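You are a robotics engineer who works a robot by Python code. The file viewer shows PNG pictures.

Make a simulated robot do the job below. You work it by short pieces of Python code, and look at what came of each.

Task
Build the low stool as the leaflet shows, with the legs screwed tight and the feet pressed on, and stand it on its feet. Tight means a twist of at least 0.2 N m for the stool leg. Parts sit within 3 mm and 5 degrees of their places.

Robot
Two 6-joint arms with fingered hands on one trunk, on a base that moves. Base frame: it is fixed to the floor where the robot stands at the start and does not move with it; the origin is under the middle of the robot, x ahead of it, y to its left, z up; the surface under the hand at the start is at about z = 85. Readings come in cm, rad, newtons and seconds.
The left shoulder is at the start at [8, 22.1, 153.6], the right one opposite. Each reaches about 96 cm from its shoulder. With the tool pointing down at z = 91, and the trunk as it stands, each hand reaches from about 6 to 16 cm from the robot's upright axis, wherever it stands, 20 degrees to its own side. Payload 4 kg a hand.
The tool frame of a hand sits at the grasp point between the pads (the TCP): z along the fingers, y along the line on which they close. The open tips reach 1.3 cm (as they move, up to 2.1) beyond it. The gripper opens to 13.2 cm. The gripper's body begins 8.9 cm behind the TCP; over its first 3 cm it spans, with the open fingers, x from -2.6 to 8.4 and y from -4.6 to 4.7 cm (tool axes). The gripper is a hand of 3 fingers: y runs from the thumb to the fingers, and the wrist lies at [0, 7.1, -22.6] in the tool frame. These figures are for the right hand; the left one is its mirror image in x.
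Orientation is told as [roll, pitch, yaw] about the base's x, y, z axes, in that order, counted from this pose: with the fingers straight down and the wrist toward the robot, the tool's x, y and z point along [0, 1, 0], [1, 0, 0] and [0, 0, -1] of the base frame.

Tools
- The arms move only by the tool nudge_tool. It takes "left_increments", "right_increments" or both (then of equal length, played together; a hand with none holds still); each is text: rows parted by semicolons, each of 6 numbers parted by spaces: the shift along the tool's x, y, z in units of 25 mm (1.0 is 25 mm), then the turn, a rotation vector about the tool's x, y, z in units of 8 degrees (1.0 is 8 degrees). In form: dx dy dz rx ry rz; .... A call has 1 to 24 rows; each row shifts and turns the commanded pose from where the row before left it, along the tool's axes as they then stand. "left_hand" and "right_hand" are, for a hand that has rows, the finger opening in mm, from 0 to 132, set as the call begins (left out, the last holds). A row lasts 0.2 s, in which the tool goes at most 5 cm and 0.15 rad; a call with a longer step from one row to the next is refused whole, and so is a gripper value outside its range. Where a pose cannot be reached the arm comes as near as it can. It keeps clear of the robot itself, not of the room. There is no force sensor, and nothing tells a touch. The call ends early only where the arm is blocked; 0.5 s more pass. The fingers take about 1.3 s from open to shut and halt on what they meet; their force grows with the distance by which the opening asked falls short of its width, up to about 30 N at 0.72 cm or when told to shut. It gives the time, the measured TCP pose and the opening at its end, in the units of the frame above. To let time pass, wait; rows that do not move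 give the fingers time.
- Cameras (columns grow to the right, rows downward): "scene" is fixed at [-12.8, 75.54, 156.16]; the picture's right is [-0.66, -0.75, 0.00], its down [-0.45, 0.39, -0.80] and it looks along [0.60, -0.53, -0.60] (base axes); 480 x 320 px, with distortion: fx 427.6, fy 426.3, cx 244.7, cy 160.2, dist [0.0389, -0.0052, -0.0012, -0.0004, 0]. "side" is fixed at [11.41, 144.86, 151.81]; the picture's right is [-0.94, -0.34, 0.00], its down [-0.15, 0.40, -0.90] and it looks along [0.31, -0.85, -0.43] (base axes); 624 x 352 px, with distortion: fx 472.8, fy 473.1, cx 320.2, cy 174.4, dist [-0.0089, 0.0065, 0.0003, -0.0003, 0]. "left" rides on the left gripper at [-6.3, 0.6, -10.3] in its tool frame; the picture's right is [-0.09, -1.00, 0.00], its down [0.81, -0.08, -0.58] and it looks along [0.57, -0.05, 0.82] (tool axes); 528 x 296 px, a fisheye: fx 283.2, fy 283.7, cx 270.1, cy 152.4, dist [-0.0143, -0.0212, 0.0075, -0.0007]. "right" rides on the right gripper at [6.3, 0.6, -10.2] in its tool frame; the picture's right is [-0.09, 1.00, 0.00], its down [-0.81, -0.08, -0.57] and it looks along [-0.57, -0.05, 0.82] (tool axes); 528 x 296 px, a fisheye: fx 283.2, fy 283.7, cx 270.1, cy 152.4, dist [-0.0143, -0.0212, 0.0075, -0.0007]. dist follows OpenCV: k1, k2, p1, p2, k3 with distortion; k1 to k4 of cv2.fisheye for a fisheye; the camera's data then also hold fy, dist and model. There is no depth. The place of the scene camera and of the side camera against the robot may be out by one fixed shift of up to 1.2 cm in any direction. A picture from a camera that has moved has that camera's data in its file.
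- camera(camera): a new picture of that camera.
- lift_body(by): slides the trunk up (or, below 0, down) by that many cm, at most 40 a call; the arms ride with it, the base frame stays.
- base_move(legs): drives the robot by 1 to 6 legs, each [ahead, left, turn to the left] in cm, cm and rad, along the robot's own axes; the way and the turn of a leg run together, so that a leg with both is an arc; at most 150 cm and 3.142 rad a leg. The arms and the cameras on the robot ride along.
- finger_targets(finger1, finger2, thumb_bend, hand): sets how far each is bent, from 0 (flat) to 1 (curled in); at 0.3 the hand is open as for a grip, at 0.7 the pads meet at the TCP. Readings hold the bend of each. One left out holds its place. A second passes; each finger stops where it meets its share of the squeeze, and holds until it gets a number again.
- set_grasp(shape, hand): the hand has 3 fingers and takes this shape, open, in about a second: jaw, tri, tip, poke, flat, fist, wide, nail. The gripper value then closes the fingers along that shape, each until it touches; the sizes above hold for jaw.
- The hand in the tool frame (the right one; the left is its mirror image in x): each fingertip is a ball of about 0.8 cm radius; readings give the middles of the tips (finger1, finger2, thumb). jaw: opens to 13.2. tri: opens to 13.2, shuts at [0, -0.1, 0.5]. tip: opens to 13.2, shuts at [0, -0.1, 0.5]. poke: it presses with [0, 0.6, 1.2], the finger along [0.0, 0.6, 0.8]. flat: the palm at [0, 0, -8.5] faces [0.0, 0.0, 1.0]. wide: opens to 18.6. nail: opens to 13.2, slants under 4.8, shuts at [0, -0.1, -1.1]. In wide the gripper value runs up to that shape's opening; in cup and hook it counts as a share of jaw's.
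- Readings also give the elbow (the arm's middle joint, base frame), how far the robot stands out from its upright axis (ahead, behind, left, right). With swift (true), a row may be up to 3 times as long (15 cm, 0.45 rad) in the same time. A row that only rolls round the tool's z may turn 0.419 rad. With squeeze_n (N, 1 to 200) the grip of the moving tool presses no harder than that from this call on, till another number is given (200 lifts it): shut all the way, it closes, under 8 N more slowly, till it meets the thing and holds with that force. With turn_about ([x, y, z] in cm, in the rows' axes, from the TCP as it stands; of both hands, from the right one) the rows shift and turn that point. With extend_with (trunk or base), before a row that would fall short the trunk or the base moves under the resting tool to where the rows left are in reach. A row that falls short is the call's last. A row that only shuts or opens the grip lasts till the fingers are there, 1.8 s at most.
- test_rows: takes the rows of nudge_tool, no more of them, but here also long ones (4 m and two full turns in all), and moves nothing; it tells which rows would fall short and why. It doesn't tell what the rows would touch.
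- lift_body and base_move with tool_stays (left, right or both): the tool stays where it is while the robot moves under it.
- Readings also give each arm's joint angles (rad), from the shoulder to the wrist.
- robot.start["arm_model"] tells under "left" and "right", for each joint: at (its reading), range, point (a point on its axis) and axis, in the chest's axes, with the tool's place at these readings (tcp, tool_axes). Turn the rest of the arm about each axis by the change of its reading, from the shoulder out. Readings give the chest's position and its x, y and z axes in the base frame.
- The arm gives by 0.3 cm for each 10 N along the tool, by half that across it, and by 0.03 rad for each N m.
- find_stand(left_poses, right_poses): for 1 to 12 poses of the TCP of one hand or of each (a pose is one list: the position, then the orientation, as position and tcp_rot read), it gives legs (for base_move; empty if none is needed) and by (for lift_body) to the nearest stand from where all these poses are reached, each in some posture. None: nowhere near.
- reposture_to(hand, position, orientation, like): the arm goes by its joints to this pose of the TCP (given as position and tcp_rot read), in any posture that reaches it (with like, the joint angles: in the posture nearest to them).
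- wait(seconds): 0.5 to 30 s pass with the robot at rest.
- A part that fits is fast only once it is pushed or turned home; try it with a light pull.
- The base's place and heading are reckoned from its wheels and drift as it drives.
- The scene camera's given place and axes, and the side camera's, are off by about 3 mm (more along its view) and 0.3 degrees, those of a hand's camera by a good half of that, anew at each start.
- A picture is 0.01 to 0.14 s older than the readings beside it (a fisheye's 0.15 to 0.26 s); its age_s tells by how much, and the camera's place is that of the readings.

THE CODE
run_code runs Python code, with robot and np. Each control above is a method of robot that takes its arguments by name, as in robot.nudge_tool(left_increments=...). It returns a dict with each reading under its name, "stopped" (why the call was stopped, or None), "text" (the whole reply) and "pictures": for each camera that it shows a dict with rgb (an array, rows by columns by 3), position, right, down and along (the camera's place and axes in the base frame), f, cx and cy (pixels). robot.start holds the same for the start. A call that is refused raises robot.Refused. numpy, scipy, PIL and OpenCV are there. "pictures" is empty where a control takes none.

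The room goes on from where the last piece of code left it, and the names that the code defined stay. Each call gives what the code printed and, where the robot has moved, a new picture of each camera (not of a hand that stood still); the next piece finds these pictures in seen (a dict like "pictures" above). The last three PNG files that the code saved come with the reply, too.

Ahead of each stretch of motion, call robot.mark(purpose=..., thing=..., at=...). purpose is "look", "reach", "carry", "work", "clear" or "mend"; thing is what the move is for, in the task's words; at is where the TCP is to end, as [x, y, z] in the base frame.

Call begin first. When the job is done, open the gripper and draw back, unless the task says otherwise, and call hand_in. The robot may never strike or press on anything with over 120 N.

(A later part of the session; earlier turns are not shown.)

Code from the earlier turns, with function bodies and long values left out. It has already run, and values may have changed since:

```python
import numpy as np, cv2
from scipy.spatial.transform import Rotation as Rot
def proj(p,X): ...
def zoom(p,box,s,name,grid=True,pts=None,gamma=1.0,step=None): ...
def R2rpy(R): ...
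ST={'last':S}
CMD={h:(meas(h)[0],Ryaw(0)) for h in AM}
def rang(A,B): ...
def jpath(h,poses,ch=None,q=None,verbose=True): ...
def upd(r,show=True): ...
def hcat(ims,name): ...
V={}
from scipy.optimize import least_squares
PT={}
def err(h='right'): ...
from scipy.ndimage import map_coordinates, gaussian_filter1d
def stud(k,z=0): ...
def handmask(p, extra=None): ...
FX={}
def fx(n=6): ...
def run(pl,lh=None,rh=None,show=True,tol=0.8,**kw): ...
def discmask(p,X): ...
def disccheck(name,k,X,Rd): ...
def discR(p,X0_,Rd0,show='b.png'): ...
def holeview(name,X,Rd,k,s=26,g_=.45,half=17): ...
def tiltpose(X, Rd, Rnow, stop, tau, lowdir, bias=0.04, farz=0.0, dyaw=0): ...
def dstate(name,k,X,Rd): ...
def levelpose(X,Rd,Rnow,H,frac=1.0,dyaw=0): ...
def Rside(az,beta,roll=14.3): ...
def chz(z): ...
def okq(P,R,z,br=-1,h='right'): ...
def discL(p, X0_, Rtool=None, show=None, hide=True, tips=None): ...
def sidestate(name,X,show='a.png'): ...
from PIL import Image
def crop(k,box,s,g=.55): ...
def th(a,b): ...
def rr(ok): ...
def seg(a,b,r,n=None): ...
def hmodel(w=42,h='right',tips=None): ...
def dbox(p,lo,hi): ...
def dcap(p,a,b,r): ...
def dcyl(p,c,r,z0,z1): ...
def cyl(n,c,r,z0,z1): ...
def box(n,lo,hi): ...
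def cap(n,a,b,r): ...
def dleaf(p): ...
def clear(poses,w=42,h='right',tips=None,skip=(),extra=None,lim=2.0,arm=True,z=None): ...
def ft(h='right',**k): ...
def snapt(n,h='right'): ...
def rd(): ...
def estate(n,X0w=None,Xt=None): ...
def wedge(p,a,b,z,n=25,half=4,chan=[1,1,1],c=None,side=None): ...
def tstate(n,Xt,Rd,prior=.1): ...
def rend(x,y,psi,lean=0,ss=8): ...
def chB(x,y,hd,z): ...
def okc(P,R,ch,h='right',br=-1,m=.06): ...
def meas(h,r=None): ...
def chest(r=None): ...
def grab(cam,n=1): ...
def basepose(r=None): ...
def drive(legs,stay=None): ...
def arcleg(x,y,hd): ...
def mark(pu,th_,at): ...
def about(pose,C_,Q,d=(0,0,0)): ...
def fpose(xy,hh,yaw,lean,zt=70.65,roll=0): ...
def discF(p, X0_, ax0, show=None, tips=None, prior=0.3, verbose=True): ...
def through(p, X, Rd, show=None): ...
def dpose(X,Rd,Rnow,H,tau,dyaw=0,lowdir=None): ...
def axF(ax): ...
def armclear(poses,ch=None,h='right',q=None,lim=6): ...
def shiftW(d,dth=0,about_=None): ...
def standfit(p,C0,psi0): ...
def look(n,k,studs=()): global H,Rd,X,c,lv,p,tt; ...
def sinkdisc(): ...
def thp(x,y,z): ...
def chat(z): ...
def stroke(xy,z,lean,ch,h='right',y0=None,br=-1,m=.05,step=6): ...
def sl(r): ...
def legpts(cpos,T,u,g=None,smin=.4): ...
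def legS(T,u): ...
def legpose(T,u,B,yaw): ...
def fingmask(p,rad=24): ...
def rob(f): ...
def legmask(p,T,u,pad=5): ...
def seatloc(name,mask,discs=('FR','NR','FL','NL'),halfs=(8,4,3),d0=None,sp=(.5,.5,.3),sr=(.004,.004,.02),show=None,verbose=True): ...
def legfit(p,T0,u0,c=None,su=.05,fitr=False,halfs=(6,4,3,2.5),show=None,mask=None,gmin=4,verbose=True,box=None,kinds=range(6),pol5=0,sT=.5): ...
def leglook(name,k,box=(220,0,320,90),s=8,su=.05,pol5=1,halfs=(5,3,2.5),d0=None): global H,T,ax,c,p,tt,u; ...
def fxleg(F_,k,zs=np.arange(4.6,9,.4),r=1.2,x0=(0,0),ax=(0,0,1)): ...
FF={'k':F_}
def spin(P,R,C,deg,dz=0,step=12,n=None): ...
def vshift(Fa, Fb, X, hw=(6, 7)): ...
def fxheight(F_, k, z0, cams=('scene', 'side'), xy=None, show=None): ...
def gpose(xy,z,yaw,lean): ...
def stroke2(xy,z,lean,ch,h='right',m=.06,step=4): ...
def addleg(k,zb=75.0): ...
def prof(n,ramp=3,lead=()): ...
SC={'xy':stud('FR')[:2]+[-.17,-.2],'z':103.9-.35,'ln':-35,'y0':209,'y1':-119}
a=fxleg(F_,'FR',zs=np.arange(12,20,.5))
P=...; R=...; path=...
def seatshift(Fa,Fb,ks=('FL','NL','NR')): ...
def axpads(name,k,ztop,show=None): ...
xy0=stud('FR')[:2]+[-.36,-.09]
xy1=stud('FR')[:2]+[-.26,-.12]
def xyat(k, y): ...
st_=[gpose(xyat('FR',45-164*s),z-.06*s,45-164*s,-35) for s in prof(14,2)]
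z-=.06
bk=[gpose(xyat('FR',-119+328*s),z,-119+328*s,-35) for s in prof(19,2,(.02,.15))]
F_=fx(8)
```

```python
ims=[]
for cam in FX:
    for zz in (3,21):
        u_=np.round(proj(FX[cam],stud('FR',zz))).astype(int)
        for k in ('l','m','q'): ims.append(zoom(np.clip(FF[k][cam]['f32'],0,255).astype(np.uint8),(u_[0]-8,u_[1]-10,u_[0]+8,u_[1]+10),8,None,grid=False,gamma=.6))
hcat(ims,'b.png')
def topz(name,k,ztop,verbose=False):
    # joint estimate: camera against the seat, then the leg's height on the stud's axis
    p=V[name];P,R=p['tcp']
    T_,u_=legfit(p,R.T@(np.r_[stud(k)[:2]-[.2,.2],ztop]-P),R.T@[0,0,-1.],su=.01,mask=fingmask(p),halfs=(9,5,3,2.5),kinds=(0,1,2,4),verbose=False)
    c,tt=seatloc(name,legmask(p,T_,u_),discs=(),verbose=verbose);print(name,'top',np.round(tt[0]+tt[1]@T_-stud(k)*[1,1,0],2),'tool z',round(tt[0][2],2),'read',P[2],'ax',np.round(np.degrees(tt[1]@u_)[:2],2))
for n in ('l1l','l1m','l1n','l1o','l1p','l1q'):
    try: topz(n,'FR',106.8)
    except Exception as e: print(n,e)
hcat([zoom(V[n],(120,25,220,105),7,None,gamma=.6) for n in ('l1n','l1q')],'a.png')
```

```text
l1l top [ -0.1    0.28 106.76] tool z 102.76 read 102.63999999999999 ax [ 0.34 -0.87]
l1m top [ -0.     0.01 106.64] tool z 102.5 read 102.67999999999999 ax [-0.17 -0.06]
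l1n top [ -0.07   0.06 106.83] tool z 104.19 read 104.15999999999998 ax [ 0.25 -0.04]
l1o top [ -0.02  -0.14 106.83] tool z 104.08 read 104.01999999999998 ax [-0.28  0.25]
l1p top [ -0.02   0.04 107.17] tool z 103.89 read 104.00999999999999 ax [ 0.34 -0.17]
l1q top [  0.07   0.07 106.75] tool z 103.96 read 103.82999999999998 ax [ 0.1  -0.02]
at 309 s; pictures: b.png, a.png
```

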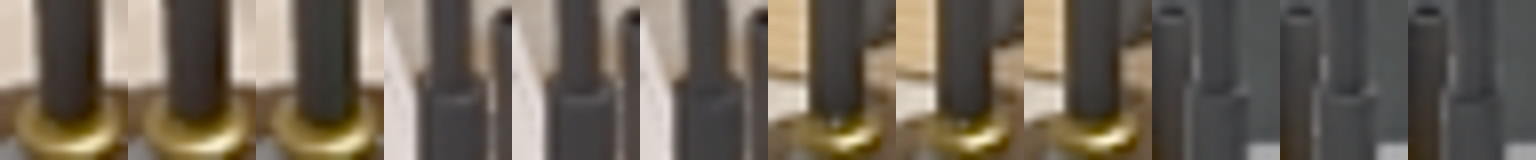

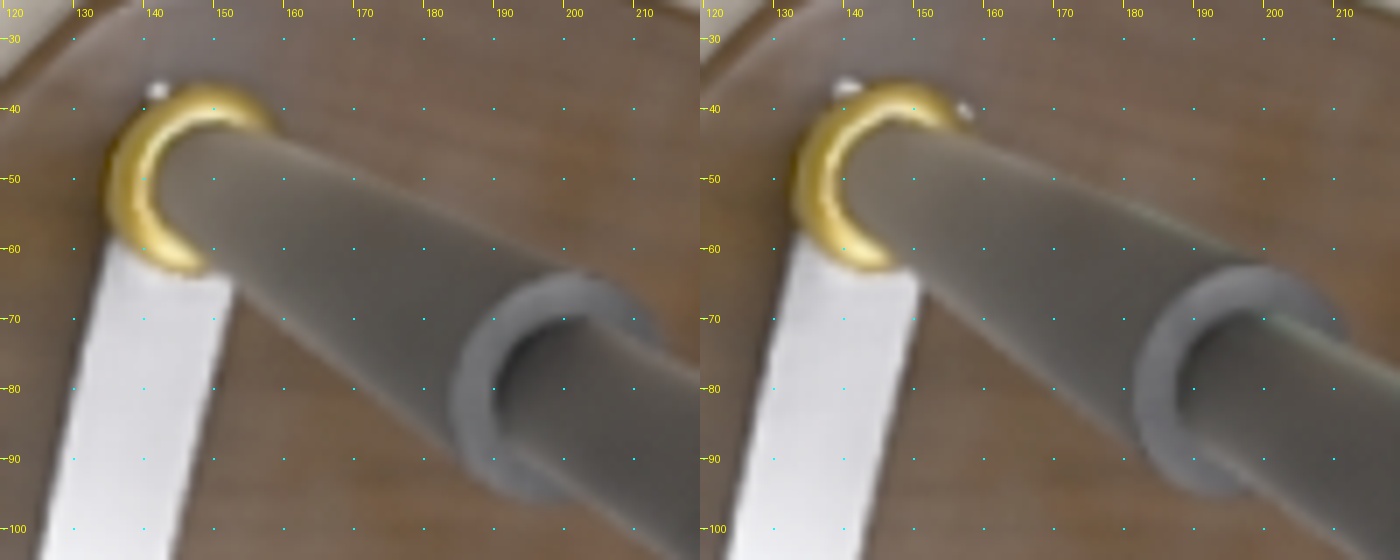

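```python
SC['z']=z;SC['top']=106.75;SC['n']=0;SC['deg']=428;LOG=[]
def seatmove(Fa,Fb,ks):
    d=[]
    for k in ks:
        for cam in FX:
            u_=proj(FX[cam],stud(k,1.0));xx,yy=np.meshgrid(np.arange(-8,8.1,.5),np.arange(-3,7.1,.5));A=Fa[cam]['f32'].mean(2);B_=Fb[cam]['f32'].mean(2);a=map_coordinates(A,[u_[1]+yy,u_[0]+xx],order=1)
            s=least_squares(lambda x:rob(((map_coordinates(B_,[u_[1]+yy+x[1],u_[0]+xx+x[0]],order=1)*x[2]+x[3]-a)/8).ravel()),[0.01,0.01,1,0.]);d.append(np.round(s.x[:2],2))
    return np.array(d)
def turn(k,sq=12,y0=None,y1=None,n=24,pitch=.125):
    y0=SC['y0'] if y0 is None else y0;y1=SC['y1'] if y1 is None else y1;dz=pitch*(y0-y1)/360
    st_=[gpose(xyat(k,y0+(y1-y0)*s),SC['z']-dz*s,y0+(y1-y0)*s,SC['ln']) for s in prof(n,2,(.05,.2))]
    run({'right':st_},rh=0,squeeze_n=sq,swift=True,tol=1.5,show=False);SC['z']-=dz;SC['top']-=dz;SC['deg']+=y0-y1;SC['y']=y1
    print('turned; total',SC['deg'],'err',np.round(err(),2),'tips',ST['last']['right_fingertips'],'t',ST['last']['clock'])
def back(k,y0=None):
    y1=SC['y'];y0=SC['y0'] if y0 is None else y0;n=int(np.ceil((y0-y1)/22))+4
    run({'right':[gpose(xyat(k,y1+(y0-y1)*s),SC['z'],y1+(y0-y1)*s,SC['ln']) for s in prof(n,2,(.02,.15))]},rh=42,swift=True,tol=1.5,show=False);SC['y']=y0
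def cycle(k,sq=12,ks=('FL','NL','NR'),doback=True):
    global F_
    F0=F_;turn(k,sq);F_=fx(4);d=seatmove(F0,F_,ks);print('seat px',np.abs(d).max(1))
    if np.median(np.abs(d).max(1))>.6: raise RuntimeError('seat moved')
    if not doback:return
    back(k);SC['n']+=1;nm='sc_%s_%d'%(k,SC['n']);axpads(nm,k,SC['top']);topz(nm,k,SC['top']);F_=fx(8);FF[nm]=F_;print(fxheight(F_,k,SC['top']-13.3))
cycle('FR');cycle('FR')
def strip(keys,k,zs=(3,21,33.5),fn='b.png'):
    rows=[]
    for cam in FX:
        ims=[]
        for zz in zs:
            u_=np.round(proj(FX[cam],stud(k,zz))).astype(int)
            for kk in keys: ims.append(np.array(zoom(np.clip(FF[kk][cam]['f32'],0,255).astype(np.uint8),(u_[0]-7,u_[1]-10,u_[0]+7,u_[1]+10),min(14,1600//(14*len(keys)*len(zs))),None,grid=False,gamma=.6)))
        rows.append(np.hstack(ims))
    Image.fromarray(np.vstack(rows)).save(fn)
strip(['q','sc_FR_1','sc_FR_2'],'FR')
```

```text
turned; total 756 err [ 0.31 -0.28  0.41] tips [[1.25, 0.38, 0.3], [-1.25, 1.38, 0.55], [-0.05, -1.21, 0.23]] t 314.0
seat px [0.18 0.19 0.09 0.09 0.24 0.21]
axis at pads [0.09 0.33 0.45] depth 2.96 axis w [ 0.  -0.1] axis in cmd frame - stud [-0.29 -0.17 30.35] tips [[1.2, 2.88, 0.53], [-1.21, 2.91, 0.44], [-0.01, -3.02, 0.46]]
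sc_FR_1 top [ -0.01   0.05 106.65] tool z 103.86 read 103.83999999999999 ax [ 0.1  -0.05]
[93.34, 93.22]
turned; total 1084 err [-0.01  0.05  0.36] tips [[1.24, 1.33, 0.53], [-1.18, 0.9, 0.52], [0.05, -1.32, 0.33]] t 323.6
seat px [0.03 0.01 0.01 0.01 0.01 0.04]
axis at pads [0.23 0.34 0.45] depth 2.98 axis w [ 0.1 -0.1] axis in cmd frame - stud [-0.23 -0.3  30.25] tips [[1.29, 3.04, 0.49], [-1.21, 2.91, 0.53], [0.0, -3.06, 0.41]]
sc_FR_2 top [ -0.06   0.05 106.59] tool z 103.78 read 103.69999999999999 ax [0.22 0.02]
[93.37, 93.2]
at 328 s; pictures: scene, side, b.png
```

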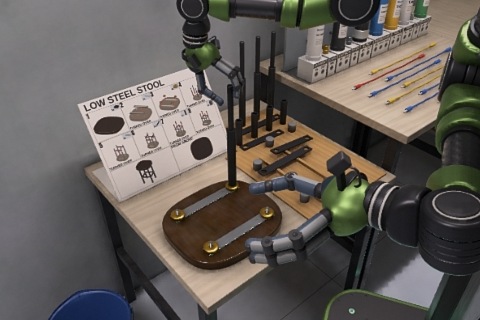

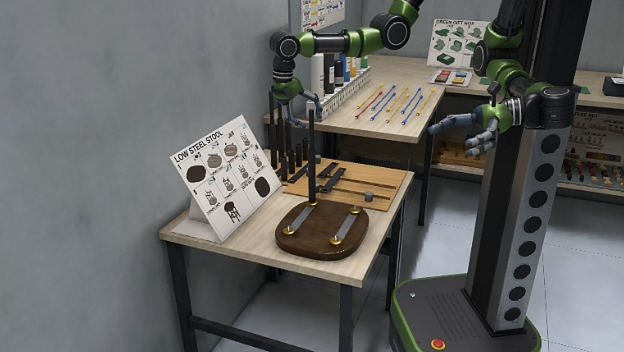

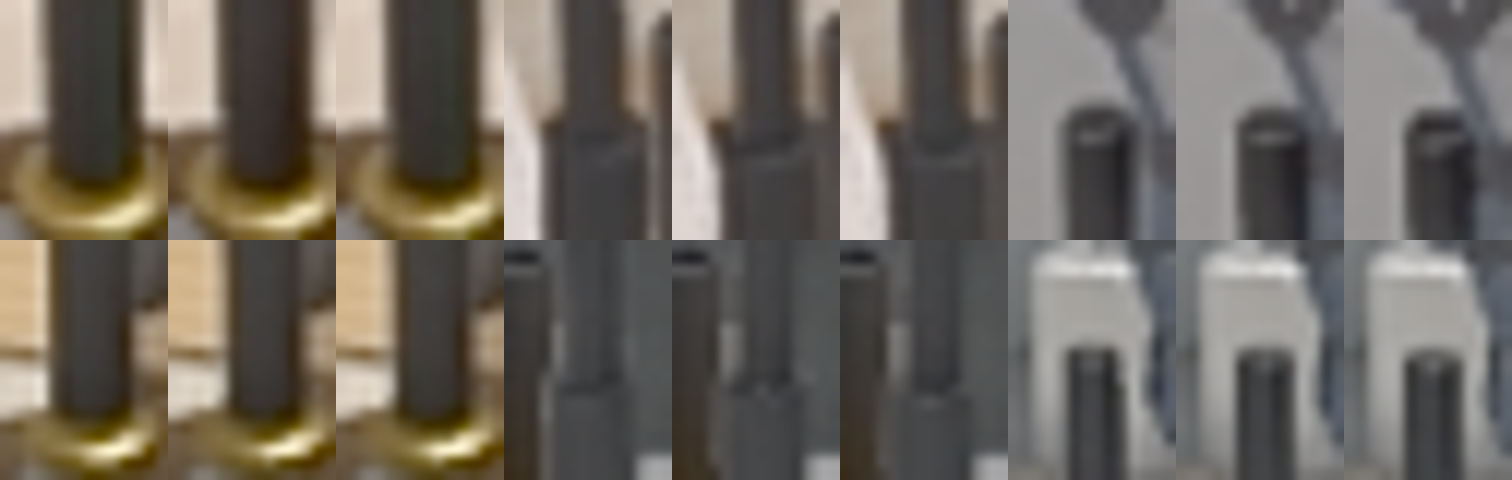

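```python
def topflux(F_,k,ztop,xy=None):
    out=[]
    for cam in FX:
        c_=FX[cam];X_=np.r_[stud(k)[:2] if xy is None else xy,ztop];d=(c_['position']-X_);el=np.arcsin(d[2]/np.linalg.norm(d));d=d*[1,1,0];d/=np.linalg.norm(d);s_=np.cross([0,0,1],d)
        img=F_[cam]['f32'].mean(2);zz=np.arange(-1.6,1.61,.05);zs=[]
        for o in np.arange(-.4,.41,.1):
            base=X_+s_*o-d*np.sqrt(.74**2-o*o);uv=proj(c_,base+np.outer(zz,[0,0,1]));v=map_coordinates(img,[uv[:,1],uv[:,0]],order=1);bg=v[(zz>.8)&(zz<1.3)].mean();fg=v[zz<-1.2].mean()
            w=(v-fg)/(bg-fg);i=np.where((w[:-1]<.65)&(w[1:]>=.65))[0];
            if len(i):i=i[-1];zs.append(ztop+zz[i]+.05*(.65-w[i])/(w[i+1]-w[i]))
        out.append(round(float(np.mean(zs)),3) if zs else None)
    return out
for kk in ('q','sc_FR_1','sc_FR_2'):print(kk,topflux(FF[kk],'FR',106.6))
for kk in ('leg2','leg3','leg4'):print(kk,topflux(FF['q'],'FR',102.46,xy=PT[kk][:2]))
```

```text
q [106.627, 106.593]
sc_FR_1 [106.535, 106.541]
sc_FR_2 [106.45, 106.485]
leg2 [102.481, 102.49]
leg3 [102.41, 101.767]
leg4 [102.187, 102.574]
at 328 s; pictures: none, as the robot has not moved
```

```python
SC['off']=np.array([-.2,-.18]);SC['amp']=np.array([.1,-.04]);SC['top']=106.55;SC['z']+=.05
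cycle('FR',sq=24);print(topflux(F_,'FR',106.4))
```

```text
turned; total 1412 err [0.05 0.02 0.39] tips [[1.16, 1.29, 0.42], [-1.19, 0.97, 0.51], [0.04, -1.16, 0.32]] t 333.3
seat px [0.04 0.01 0.01 0.01 0.01 0.04]
axis at pads [0.1  0.42 0.45] depth 2.94 axis w [ 0.1 -0.1] axis in cmd frame - stud [-0.3  -0.25 30.23] tips [[1.18, 2.93, 0.48], [-1.2, 2.89, 0.47], [-0.03, -2.89, 0.35]]
sc_FR_3 top [ -0.04   0.05 106.47] tool z 103.66 read 103.59999999999998 ax [ 0.19 -0.06]
[92.93, 93.19]
[106.388, 106.434]
at 338 s; pictures: scene, side
```

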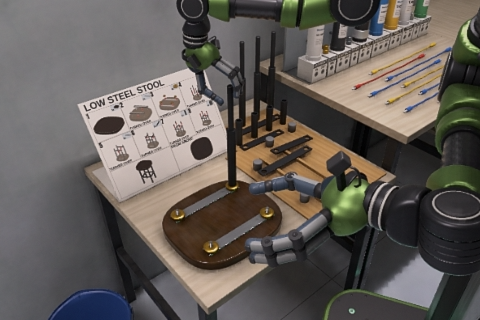

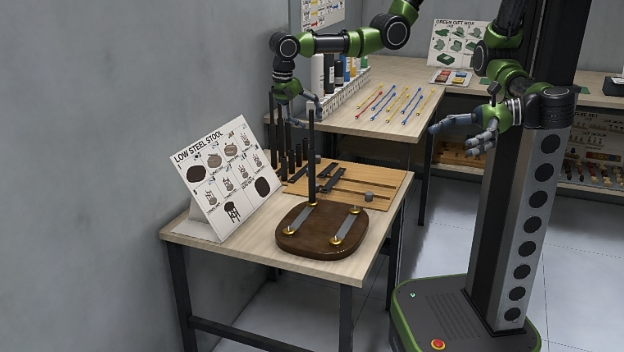

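```python
def turn(k,sq=12,y0=None,y1=None,n=21,pitch=.09):
    y0=SC['y0'] if y0 is None else y0;y1=SC['y1'] if y1 is None else y1;dz=pitch*(y0-y1)/360
    st_=[gpose(xyat(k,y0+(y1-y0)*s),SC['z']-dz*s,y0+(y1-y0)*s,SC['ln']) for s in prof(n,2,(.04,.15))]
    run({'right':st_},rh=0,squeeze_n=sq,swift=True,tol=1.5,show=False);SC['z']-=dz;SC['top']-=dz;SC['deg']+=y0-y1;SC['y']=y1
    print('turned; total',SC['deg'],'err',np.round(err(),2),np.round(np.degrees(Rot.from_matrix(meas('right')[1]@CMD['right'][1].T).as_rotvec()),2),'tips',ST['last']['right_fingertips'],'t',ST['last']['clock'])
for i in range(2):
    cycle('FR',sq=8.5);print(topflux(F_,'FR',SC['top']-.1))
```

```text
turned; total 1740 err [ 0.06 -0.18  0.47] [-0.1  -0.05 -0.3 ] tips [[1.32, 0.91, 0.4], [-1.28, 1.34, 0.52], [0.02, -1.31, 0.29]] t 342.4
seat px [0.03 0.01 0.01 0.01 0.01 0.02]
axis at pads [0.18 0.39 0.45] depth 2.93 axis w [ 0.3 -0.3] axis in cmd frame - stud [-0.24 -0.31 30.13] tips [[1.13, 2.91, 0.52], [-1.17, 2.89, 0.49], [-0.04, -3.07, 0.36]]
sc_FR_4 top [ -0.06   0.13 106.43] tool z 103.65 read 103.60999999999999 ax [ 0.32 -0.2 ]
[93.08, 93.17]
[106.25, 106.292]
turned; total 2068 err [ 0.15 -0.17  0.36] [ 0.18  0.22 -0.39] tips [[1.19, 0.59, 0.33], [-1.25, 1.43, 0.7], [0.03, -1.25, 0.24]] t 351.4
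seat px [0.04 0.   0.01 0.01 0.01 0.03]
axis at pads [0.13 0.45 0.45] depth 2.86 axis w [ 0.4 -0.1] axis in cmd frame - stud [-0.3  -0.3  30.08] tips [[1.15, 2.98, 0.52], [-1.2, 2.89, 0.5], [0.01, -3.07, 0.43]]
sc_FR_5 top [ -0.05   0.04 106.36] tool z 103.61 read 103.54999999999998 ax [ 0.35 -0.03]
[93.08, 93.19]
[106.226, 106.268]
at 356 s; pictures: scene, side
```

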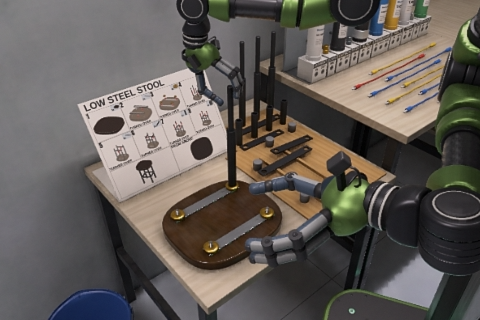

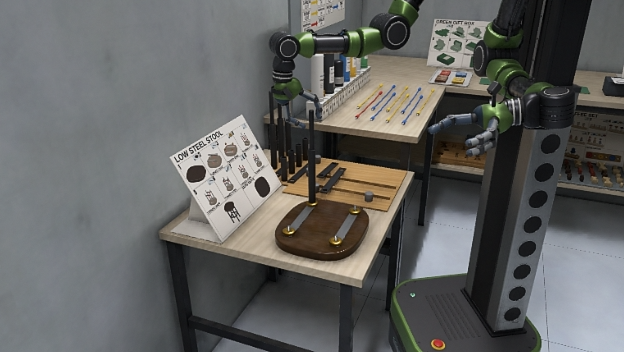

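```python
SC['off']=np.array([-.19,-.21]);SC['amp']=np.array([.09,-.0])
cycle('FR',sq=8.5);print(topflux(F_,'FR',SC['top']-.1))
strip(['sc_FR_3','sc_FR_4','sc_FR_5','sc_FR_6'],'FR',zs=(2,33.3))
```

```text
turned; total 2396 err [0.14 0.03 0.49] [ 0.32  0.36 -0.24] tips [[1.18, 0.57, 0.27], [-1.25, 1.55, 0.59], [0.05, -1.2, 0.19]] t 360.4
seat px [0.02 0.01 0.01 0.01 0.02 0.02]
axis at pads [0.17 0.43 0.45] depth 2.96 axis w [ 0.3 -0.1] axis in cmd frame - stud [-0.25 -0.39 29.99] tips [[1.23, 2.91, 0.39], [-1.23, 2.86, 0.39], [0.05, -3.03, 0.44]]
sc_FR_6 top [ -0.15   0.05 106.36] tool z 103.52 read 103.51999999999998 ax [ 0.34 -0.04]
[93.08, 93.19]
[106.222, 106.278]
at 365 s; pictures: scene, side, b.png
```

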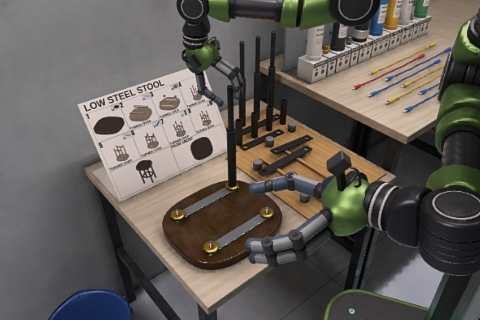

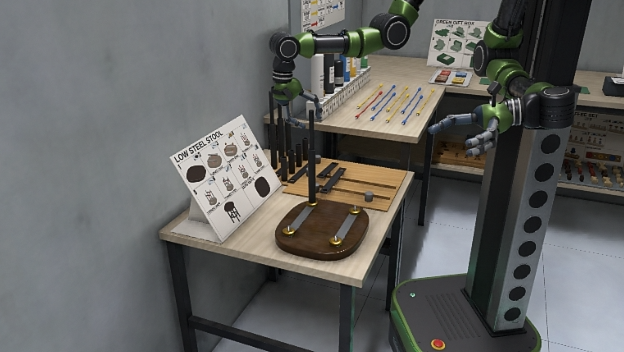

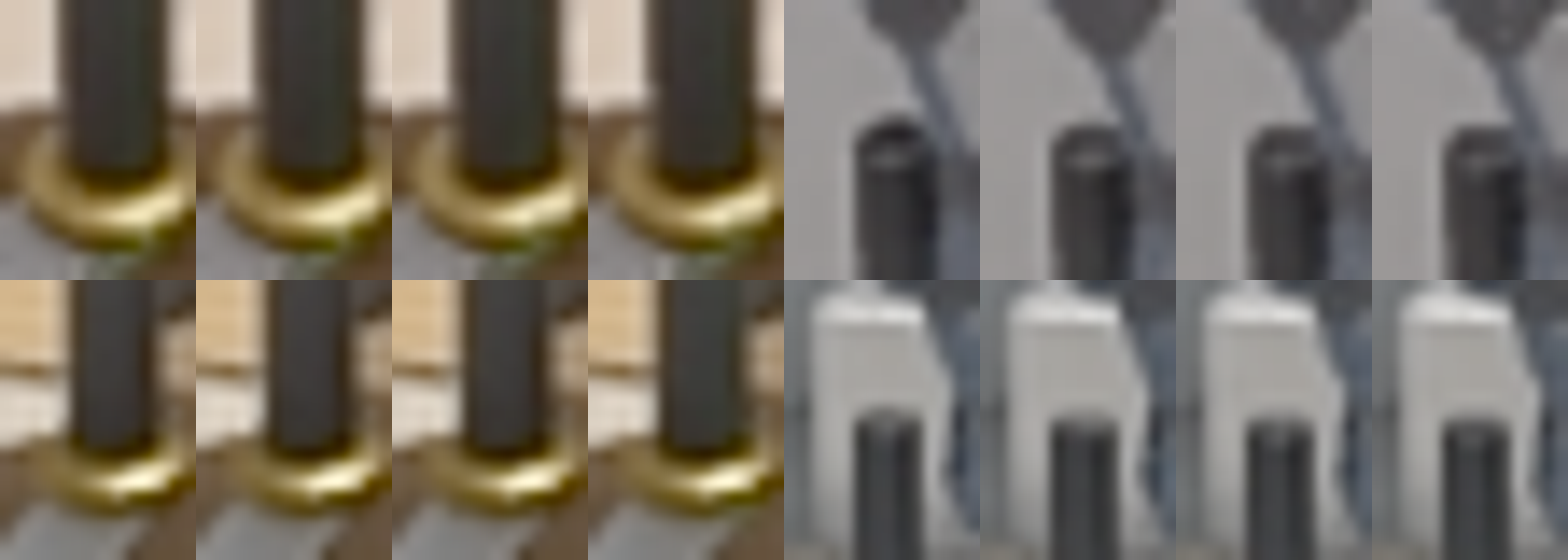

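```python
def rerr(h='right'): return np.round(np.degrees(Rot.from_matrix(meas(h)[1]@CMD[h][1].T).as_rotvec()),2)
def tighten(k,deg,sq=30,first=False,ks=('FL','NL','NR')):
    global F_
    y0=SC['y'];F0=F_;n=int(np.ceil(abs(deg)/5))
    ys=([y0-.2,y0-.4,y0-.6] if first else [])+list(y0-deg*(np.arange(n)+1)/n)
    run({'right':[gpose(xyat(k,y),SC['z'],y,SC['ln']) for y in ys]},rh=0,squeeze_n=sq,tol=1.5,show=False);SC['y']=y0-deg
    F_=fx(6);print('yaw',SC['y'],'err',np.round(err(),2),rerr(),'tips',ST['last']['right_fingertips'],'w',ST['last']['right_width'],'seat px',seatmove(F0,F_,ks).tolist())
print(rerr())
tighten('FR',18,first=True)
p=snapt('t1');zoom(p,(100,0,420,240),4,'a.png',gamma=.6,grid=False)
```

```text
[-0.22  0.02  0.02]
yaw 191 err [-0.07  0.1   0.5 ] [ 0.13 -0.2  -0.22] tips [[1.18, 1.45, 0.47], [-1.23, 1.17, 0.54], [-0.01, -1.29, 0.41]] w 1.13 seat px [[0.01, -0.0], [0.01, 0.02], [0.0, 0.0], [0.01, 0.0], [-0.0, -0.0], [-0.02, 0.0]]
at 367 s; pictures: scene, right, side, a.png
```

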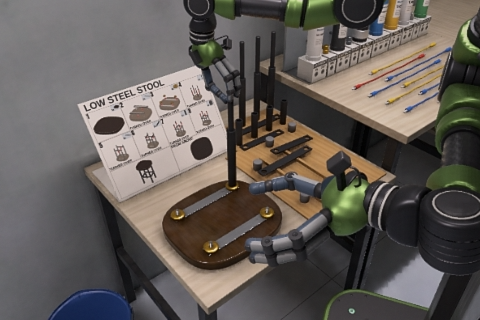

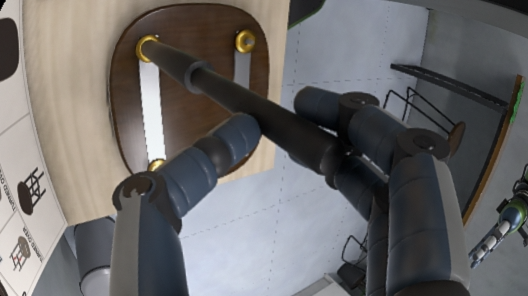

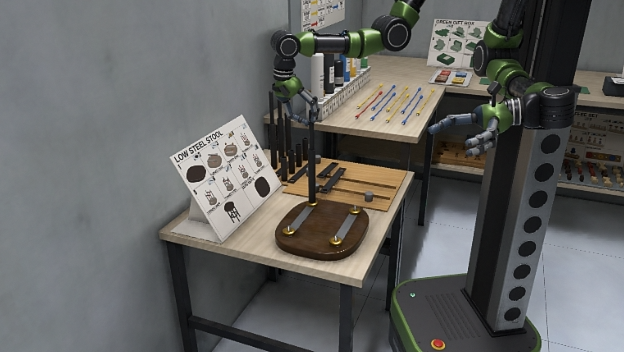

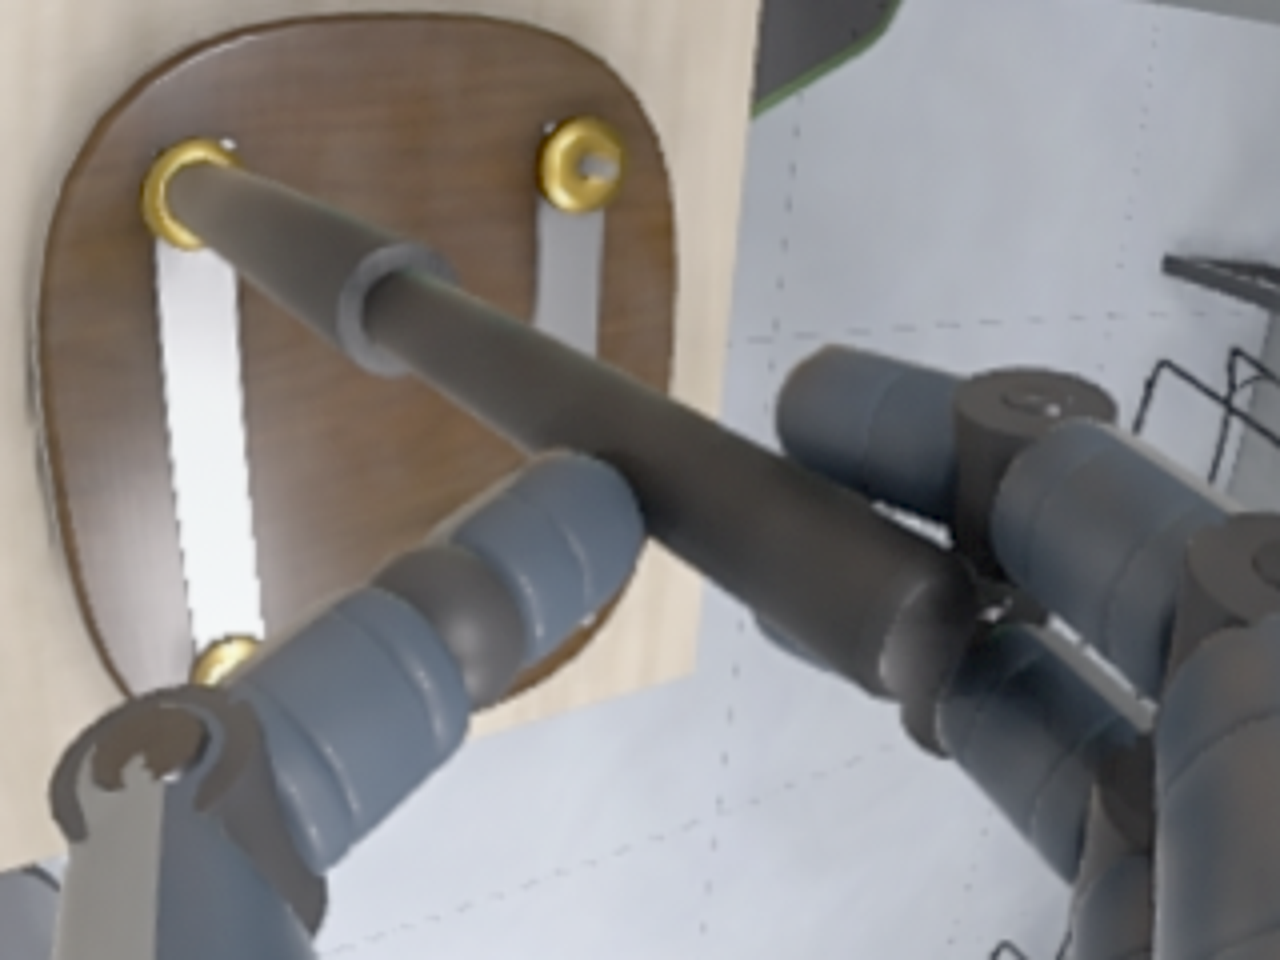

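```python
for i in range(2):
    F0=F_;tighten('FR',25)
    if np.median(np.abs(seatmove(F0,F_,('FL','NL','NR'))).max(1))>.3:break
p=snapt('t2');zoom(p,(100,0,420,240),4,'a.png',gamma=.6,grid=False);print(topflux(F_,'FR',106.2))
```

```text
yaw 166 err [0.12 0.09 0.46] [-0.07 -0.27 -0.04] tips [[1.18, 1.45, 0.47], [-1.24, 0.89, 0.47], [-0.08, -1.09, 0.32]] w 1.07 seat px [[0.03, -0.0], [0.02, -0.0], [0.02, -0.01], [-0.01, 0.0], [-0.04, -0.0], [-0.04, 0.01]]
yaw 141 err [ 0.02 -0.13  0.49] [-0.14 -0.54 -0.18] tips [[1.22, 1.29, 0.39], [-1.18, 1.26, 0.53], [0.03, -1.28, 0.45]] w 1.04 seat px [[0.0, 0.01], [0.02, 0.0], [0.0, 0.0], [0.02, 0.0], [0.03, 0.01], [0.02, 0.0]]
[105.805, 105.587]
at 370 s; pictures: scene, right, side, a.png
```

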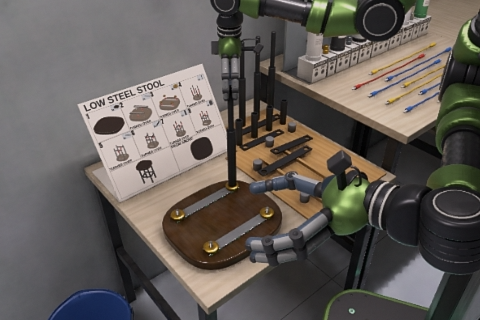

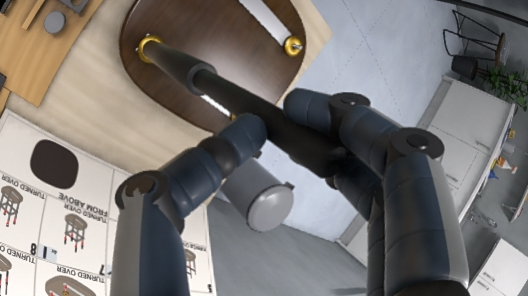

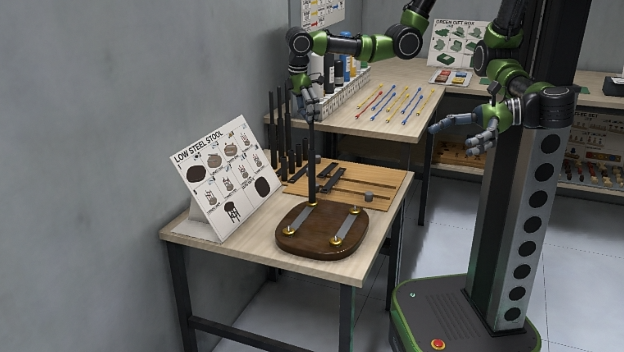

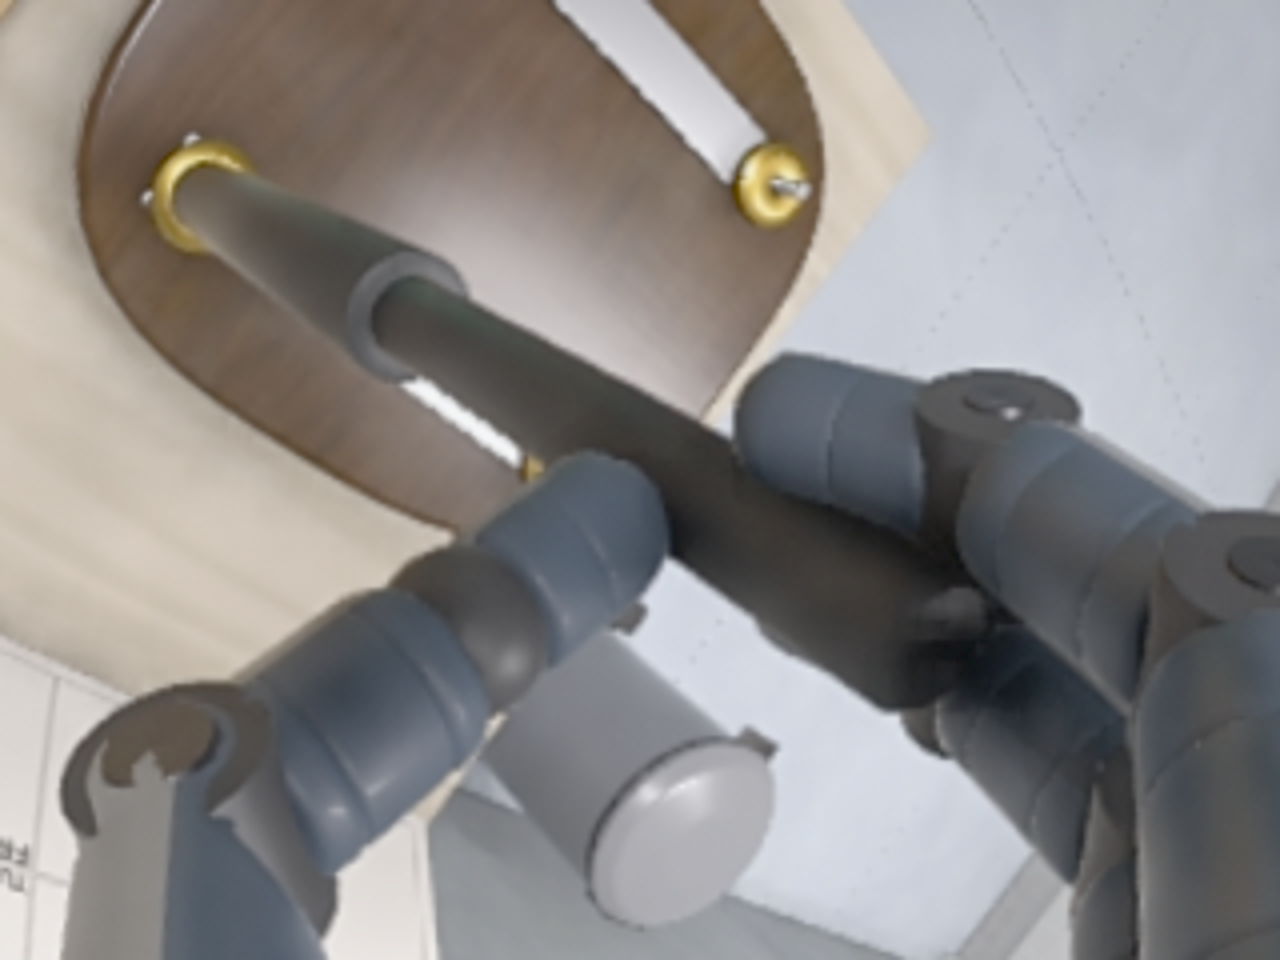

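```python
for i in range(3):
    F0=F_;tighten('FR',36)
    if np.median(np.abs(seatmove(F0,F_,('FL','NL','NR'))).max(1))>.3:print('SEAT');break
p=snapt('t3');zoom(p,(100,0,420,240),4,'a.png',gamma=.6,grid=False);print(topflux(F_,'FR',106.2))
```

```text
yaw 105 err [-0.23 -0.19  0.6 ] [-0.34 -0.24 -0.1 ] tips [[1.24, 0.81, 0.31], [-1.22, 1.11, 0.44], [-0.02, -1.07, 0.33]] w 0.94 seat px [[-0.0, -0.0], [-0.01, 0.0], [-0.0, -0.0], [0.0, -0.0], [-0.0, 0.0], [0.01, 0.0]]
yaw 69 err [-0.23 -0.11  0.41] [-0.36 -0.01  0.49] tips [[1.22, 0.77, 0.24], [-1.26, 1.18, 0.49], [-0.06, -1.08, 0.26]] w 1.02 seat px [[-0.02, 0.01], [-0.03, 0.02], [-0.0, 0.0], [-0.02, 0.0], [-0.01, -0.01], [-0.03, 0.0]]
yaw 33 err [-0.41 -0.09  0.59] [-0.79  0.43  0.26] tips [[1.21, 0.79, 0.29], [-1.22, 1.35, 0.51], [-0.06, -1.08, 0.26]] w 0.96 seat px [[-0.05, 0.01], [-0.06, 0.01], [-0.01, -0.0], [0.01, -0.02], [-0.02, -0.0], [0.02, -0.0]]
[105.677, 105.858]
at 376 s; pictures: scene, right, side, a.png
```

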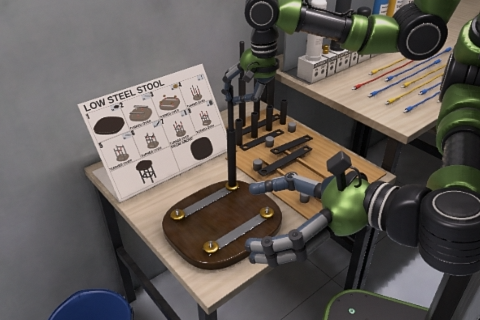

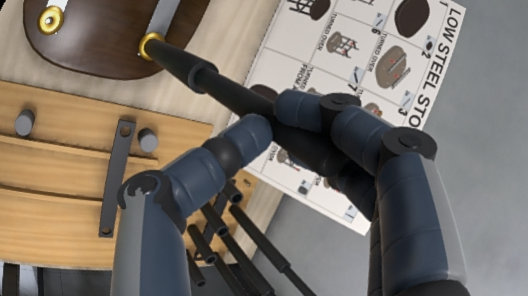

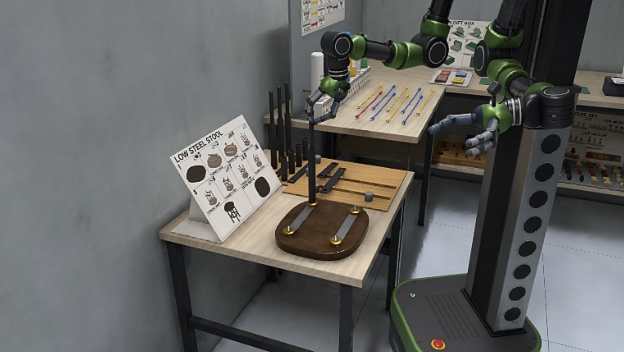

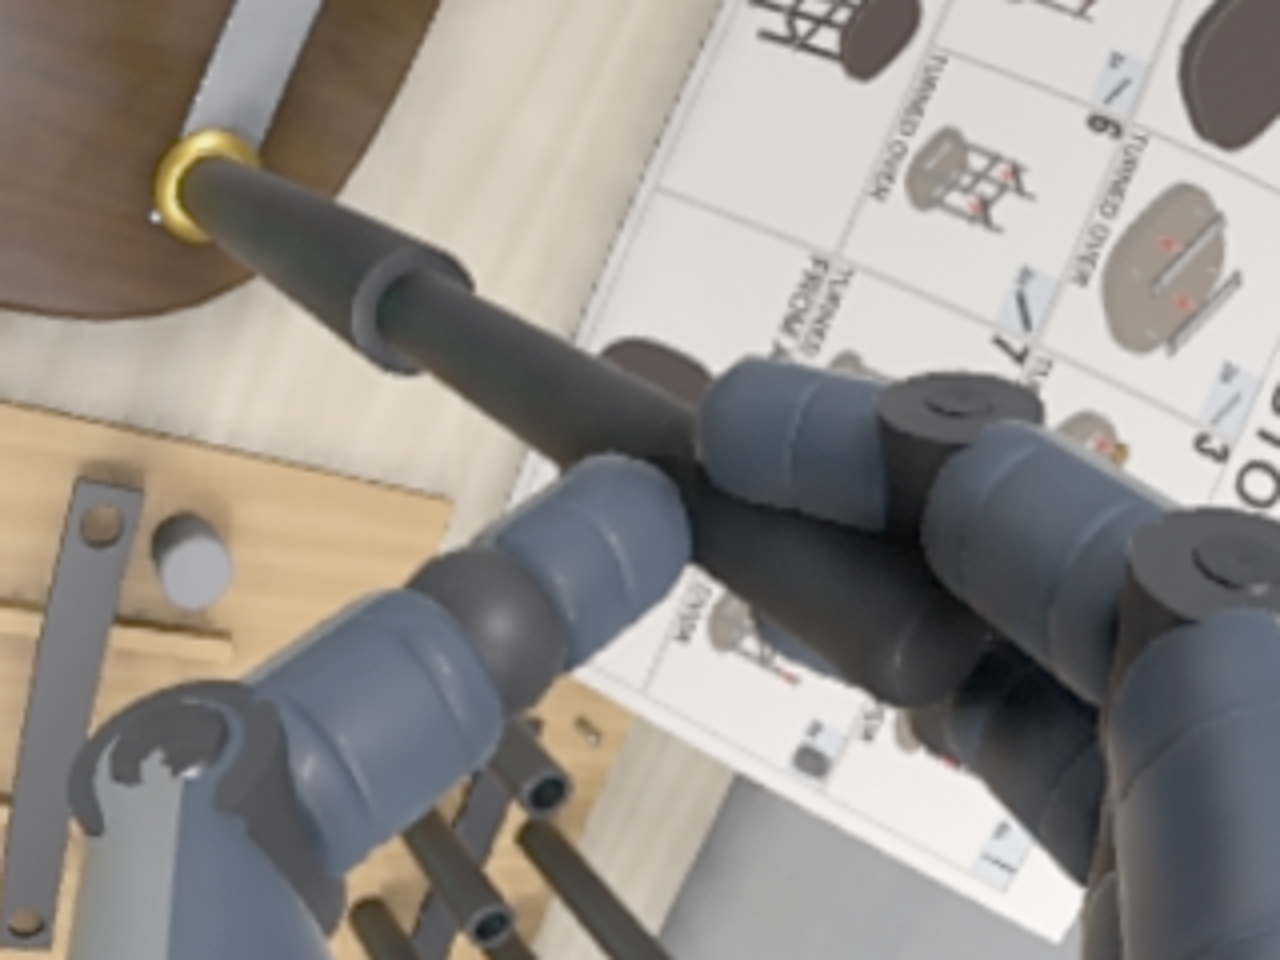

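```python
F0=F_;tighten('FR',30)
print(ST['last']['right_joint angles'],jpath('right',[CMD['right']],verbose=False)[0][0])
```

```text
yaw 3 err [-0.25 -0.05  0.59] [-0.35  0.32 -0.39] tips [[1.26, 1.39, 0.54], [-1.19, 1.25, 0.49], [0.0, -1.3, 0.43]] w 0.98 seat px [[-0.04, -0.0], [-0.0, -0.0], [-0.01, 0.0], [-0.01, 0.01], [-0.0, -0.01], [0.0, -0.0]]
[-0.384, 0.182, 0.0, 1.623, 0.068, -1.871, 0.873] [-0.375  0.19   0.     1.588  0.069 -1.838  0.853]
at 378 s; pictures: scene, right, side
```

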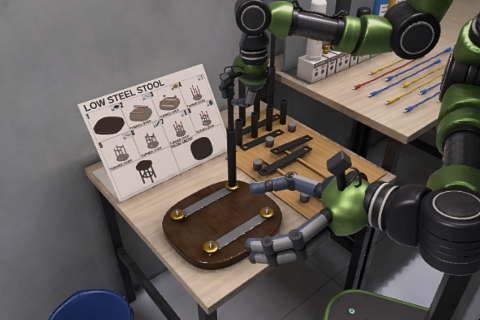

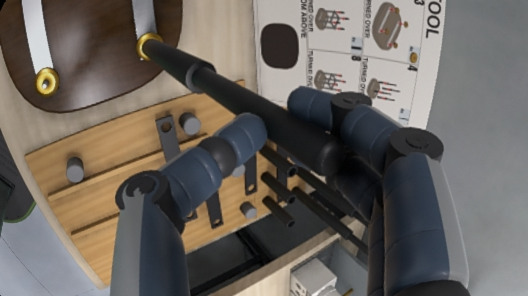

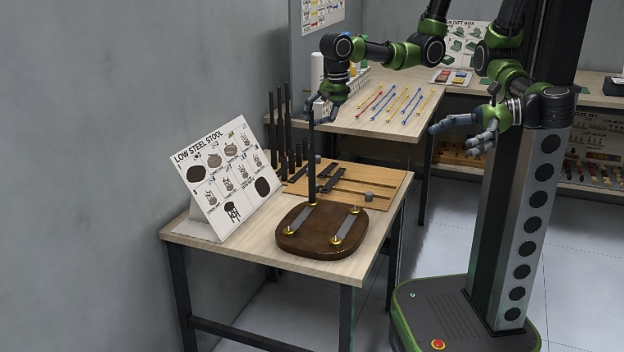

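```python
def tighten(k,deg,sq=30,first=False,ks=('FL','NL','NR'),step=5):
    global F_
    y0=SC['y'];F0=F_;n=int(np.ceil(abs(deg)/step))
    ys=([y0-.2,y0-.4,y0-.6,y0-.8] if first else [])+list(y0-deg*(np.arange(n)+1)/n)
    run({'right':[gpose(xyat(k,y),SC['z'],y,SC['ln']) for y in ys]},tol=1.5,show=False,**({'rh':0,'squeeze_n':sq} if first else {}));SC['y']=y0-deg
    F_=fx(6);d=seatmove(F0,F_,ks);print('yaw',SC['y'],'err',np.round(err(),2),rerr(),'tips',ST['last']['right_fingertips'],'w',ST['last']['right_width'],'bend',ST['last']['right_bend'],'seat px',d.tolist());return d
tighten('FR',24)
p=snapt('t4');print(ST['last']['right_joint angles'])
upd(robot.wait(seconds=0.5),False);p=snapt('t5');print(rerr(),ST['last']['right_fingertips'],ST['last']['right_joint angles'])
def imrot(a,b,box):
    A=V[a]['f32'].mean(2).astype(np.float32);B_=V[b]['f32'].mean(2).astype(np.float32);m=np.zeros(A.shape,np.uint8);m[box[1]:box[3],box[0]:box[2]]=255;m[handmask(V[a])>0]=0
    pts=cv2.goodFeaturesToTrack(A,150,.02,5,mask=m);q,ok,e=cv2.calcOpticalFlowPyrLK(np.clip(A,0,255).astype(np.uint8),np.clip(B_,0,255).astype(np.uint8),pts,None,winSize=(15,15))
    return pts[ok[:,0]==1,0],q[ok[:,0]==1,0]
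for n in ('t4','t5'):
    P,R=V[n]['tcp'];T_,u_=legfit(V[n],R.T@(np.r_[stud('FR')[:2]-[.2,.2],106.3]-P),R.T@[0,0,-1.],su=.01,mask=fingmask(V[n]),kinds=(0,1,4),sT=.2)
    c,tt=seatloc(n,legmask(V[n],T_,u_),discs=());print(np.degrees(R2rpy(tt[1])))
```

```text
yaw -21 err [-0.1   0.16  0.65] [-0.12  0.34 -0.16] tips [[1.21, 1.18, 0.41], [-1.23, 1.29, 0.47], [0.0, -1.3, 0.43]] w 1.07 bend [0.68, 0.67, 0.67] seat px [[0.03, -0.01], [0.02, -0.0], [-0.0, -0.0], [-0.0, -0.01], [-0.01, -0.01], [-0.01, 0.0]]
[-0.417, 0.253, 0.0, 1.527, 0.087, -1.803, 1.321]
[-0.05  0.01 -0.14] [[1.16, 1.32, 0.39], [-1.23, 1.29, 0.47], [0.0, -1.3, 0.43]] [-0.417, 0.251, 0.0, 1.527, 0.086, -1.801, 1.321]
leg top [-0.18  2.19 -1.9 ] axis [ 0.008 -0.568  0.823] bottom [  0.08 -15.91  24.31] sd [0.05 0.05 0.11] r 1.202 0.783 res [(24, 0.04), (30, -0.08), (6, -0.0)]
loc t4 n 66 0 med 0.08 d [-0.11  0.25  0.06] [-0.03  0.08  1.  ] tool [ 60.73  15.1  103.63] [ -0.1 -34.9 -20.1]
[ -0.063 -34.898 -20.127]
leg top [-0.14  2.18 -1.88] axis [ 0.004 -0.574  0.819] bottom [ -0.02 -16.09  24.21] sd [0.05 0.05 0.11] r 1.202 0.783 res [(25, 0.04), (30, -0.07), (6, -0.02)]
loc t5 n 66 0 med 0.08 d [ 0.17  0.24 -0.01] [-0.01  0.01  0.4 ] tool [ 60.94  15.06 103.56] [  0.  -35.  -20.8]
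[  0.033 -35.033 -20.793]
at 380 s; pictures: scene, right, side
```

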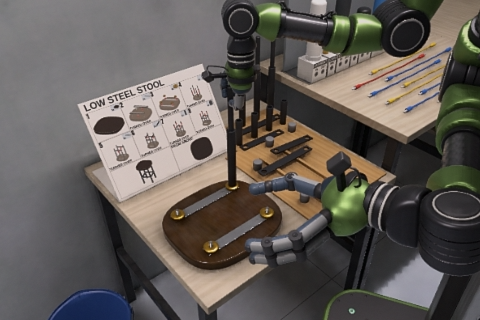

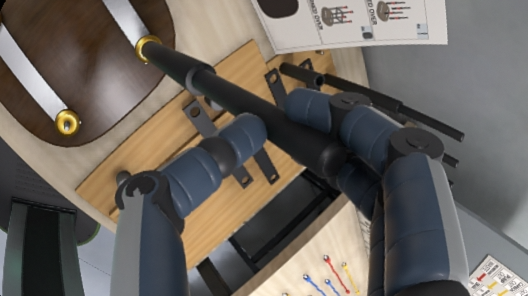

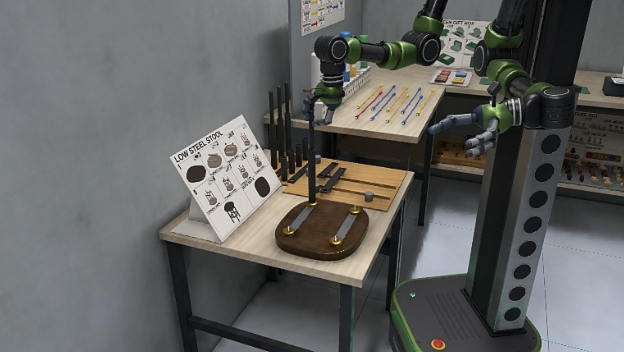

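```python
from scipy.ndimage import gaussian_filter
pp=grab('right',20);V['t6']=pp
def enh(im,box,s=9,g=6):
    a=im[box[1]:box[3],box[0]:box[2]].mean(2);h=gaussian_filter(a,.6)-gaussian_filter(a,3);return Image.fromarray(np.clip(128+g*4*h,0,255).astype(np.uint8)).resize((a.shape[1]*s,a.shape[0]*s),Image.BICUBIC).convert('RGB')
bx=(255,105,350,185)
hcat([enh(V['sc_FR_5']['f32'],bx,8),enh(V['sc_FR_6']['f32'],bx,8)],'a.png')
hcat([enh(V['sc_FR_3']['f32'],bx,8),enh(V['sc_FR_4']['f32'],bx,8)],'b.png')
```

```text
at 380 s; pictures: a.png, b.png
```

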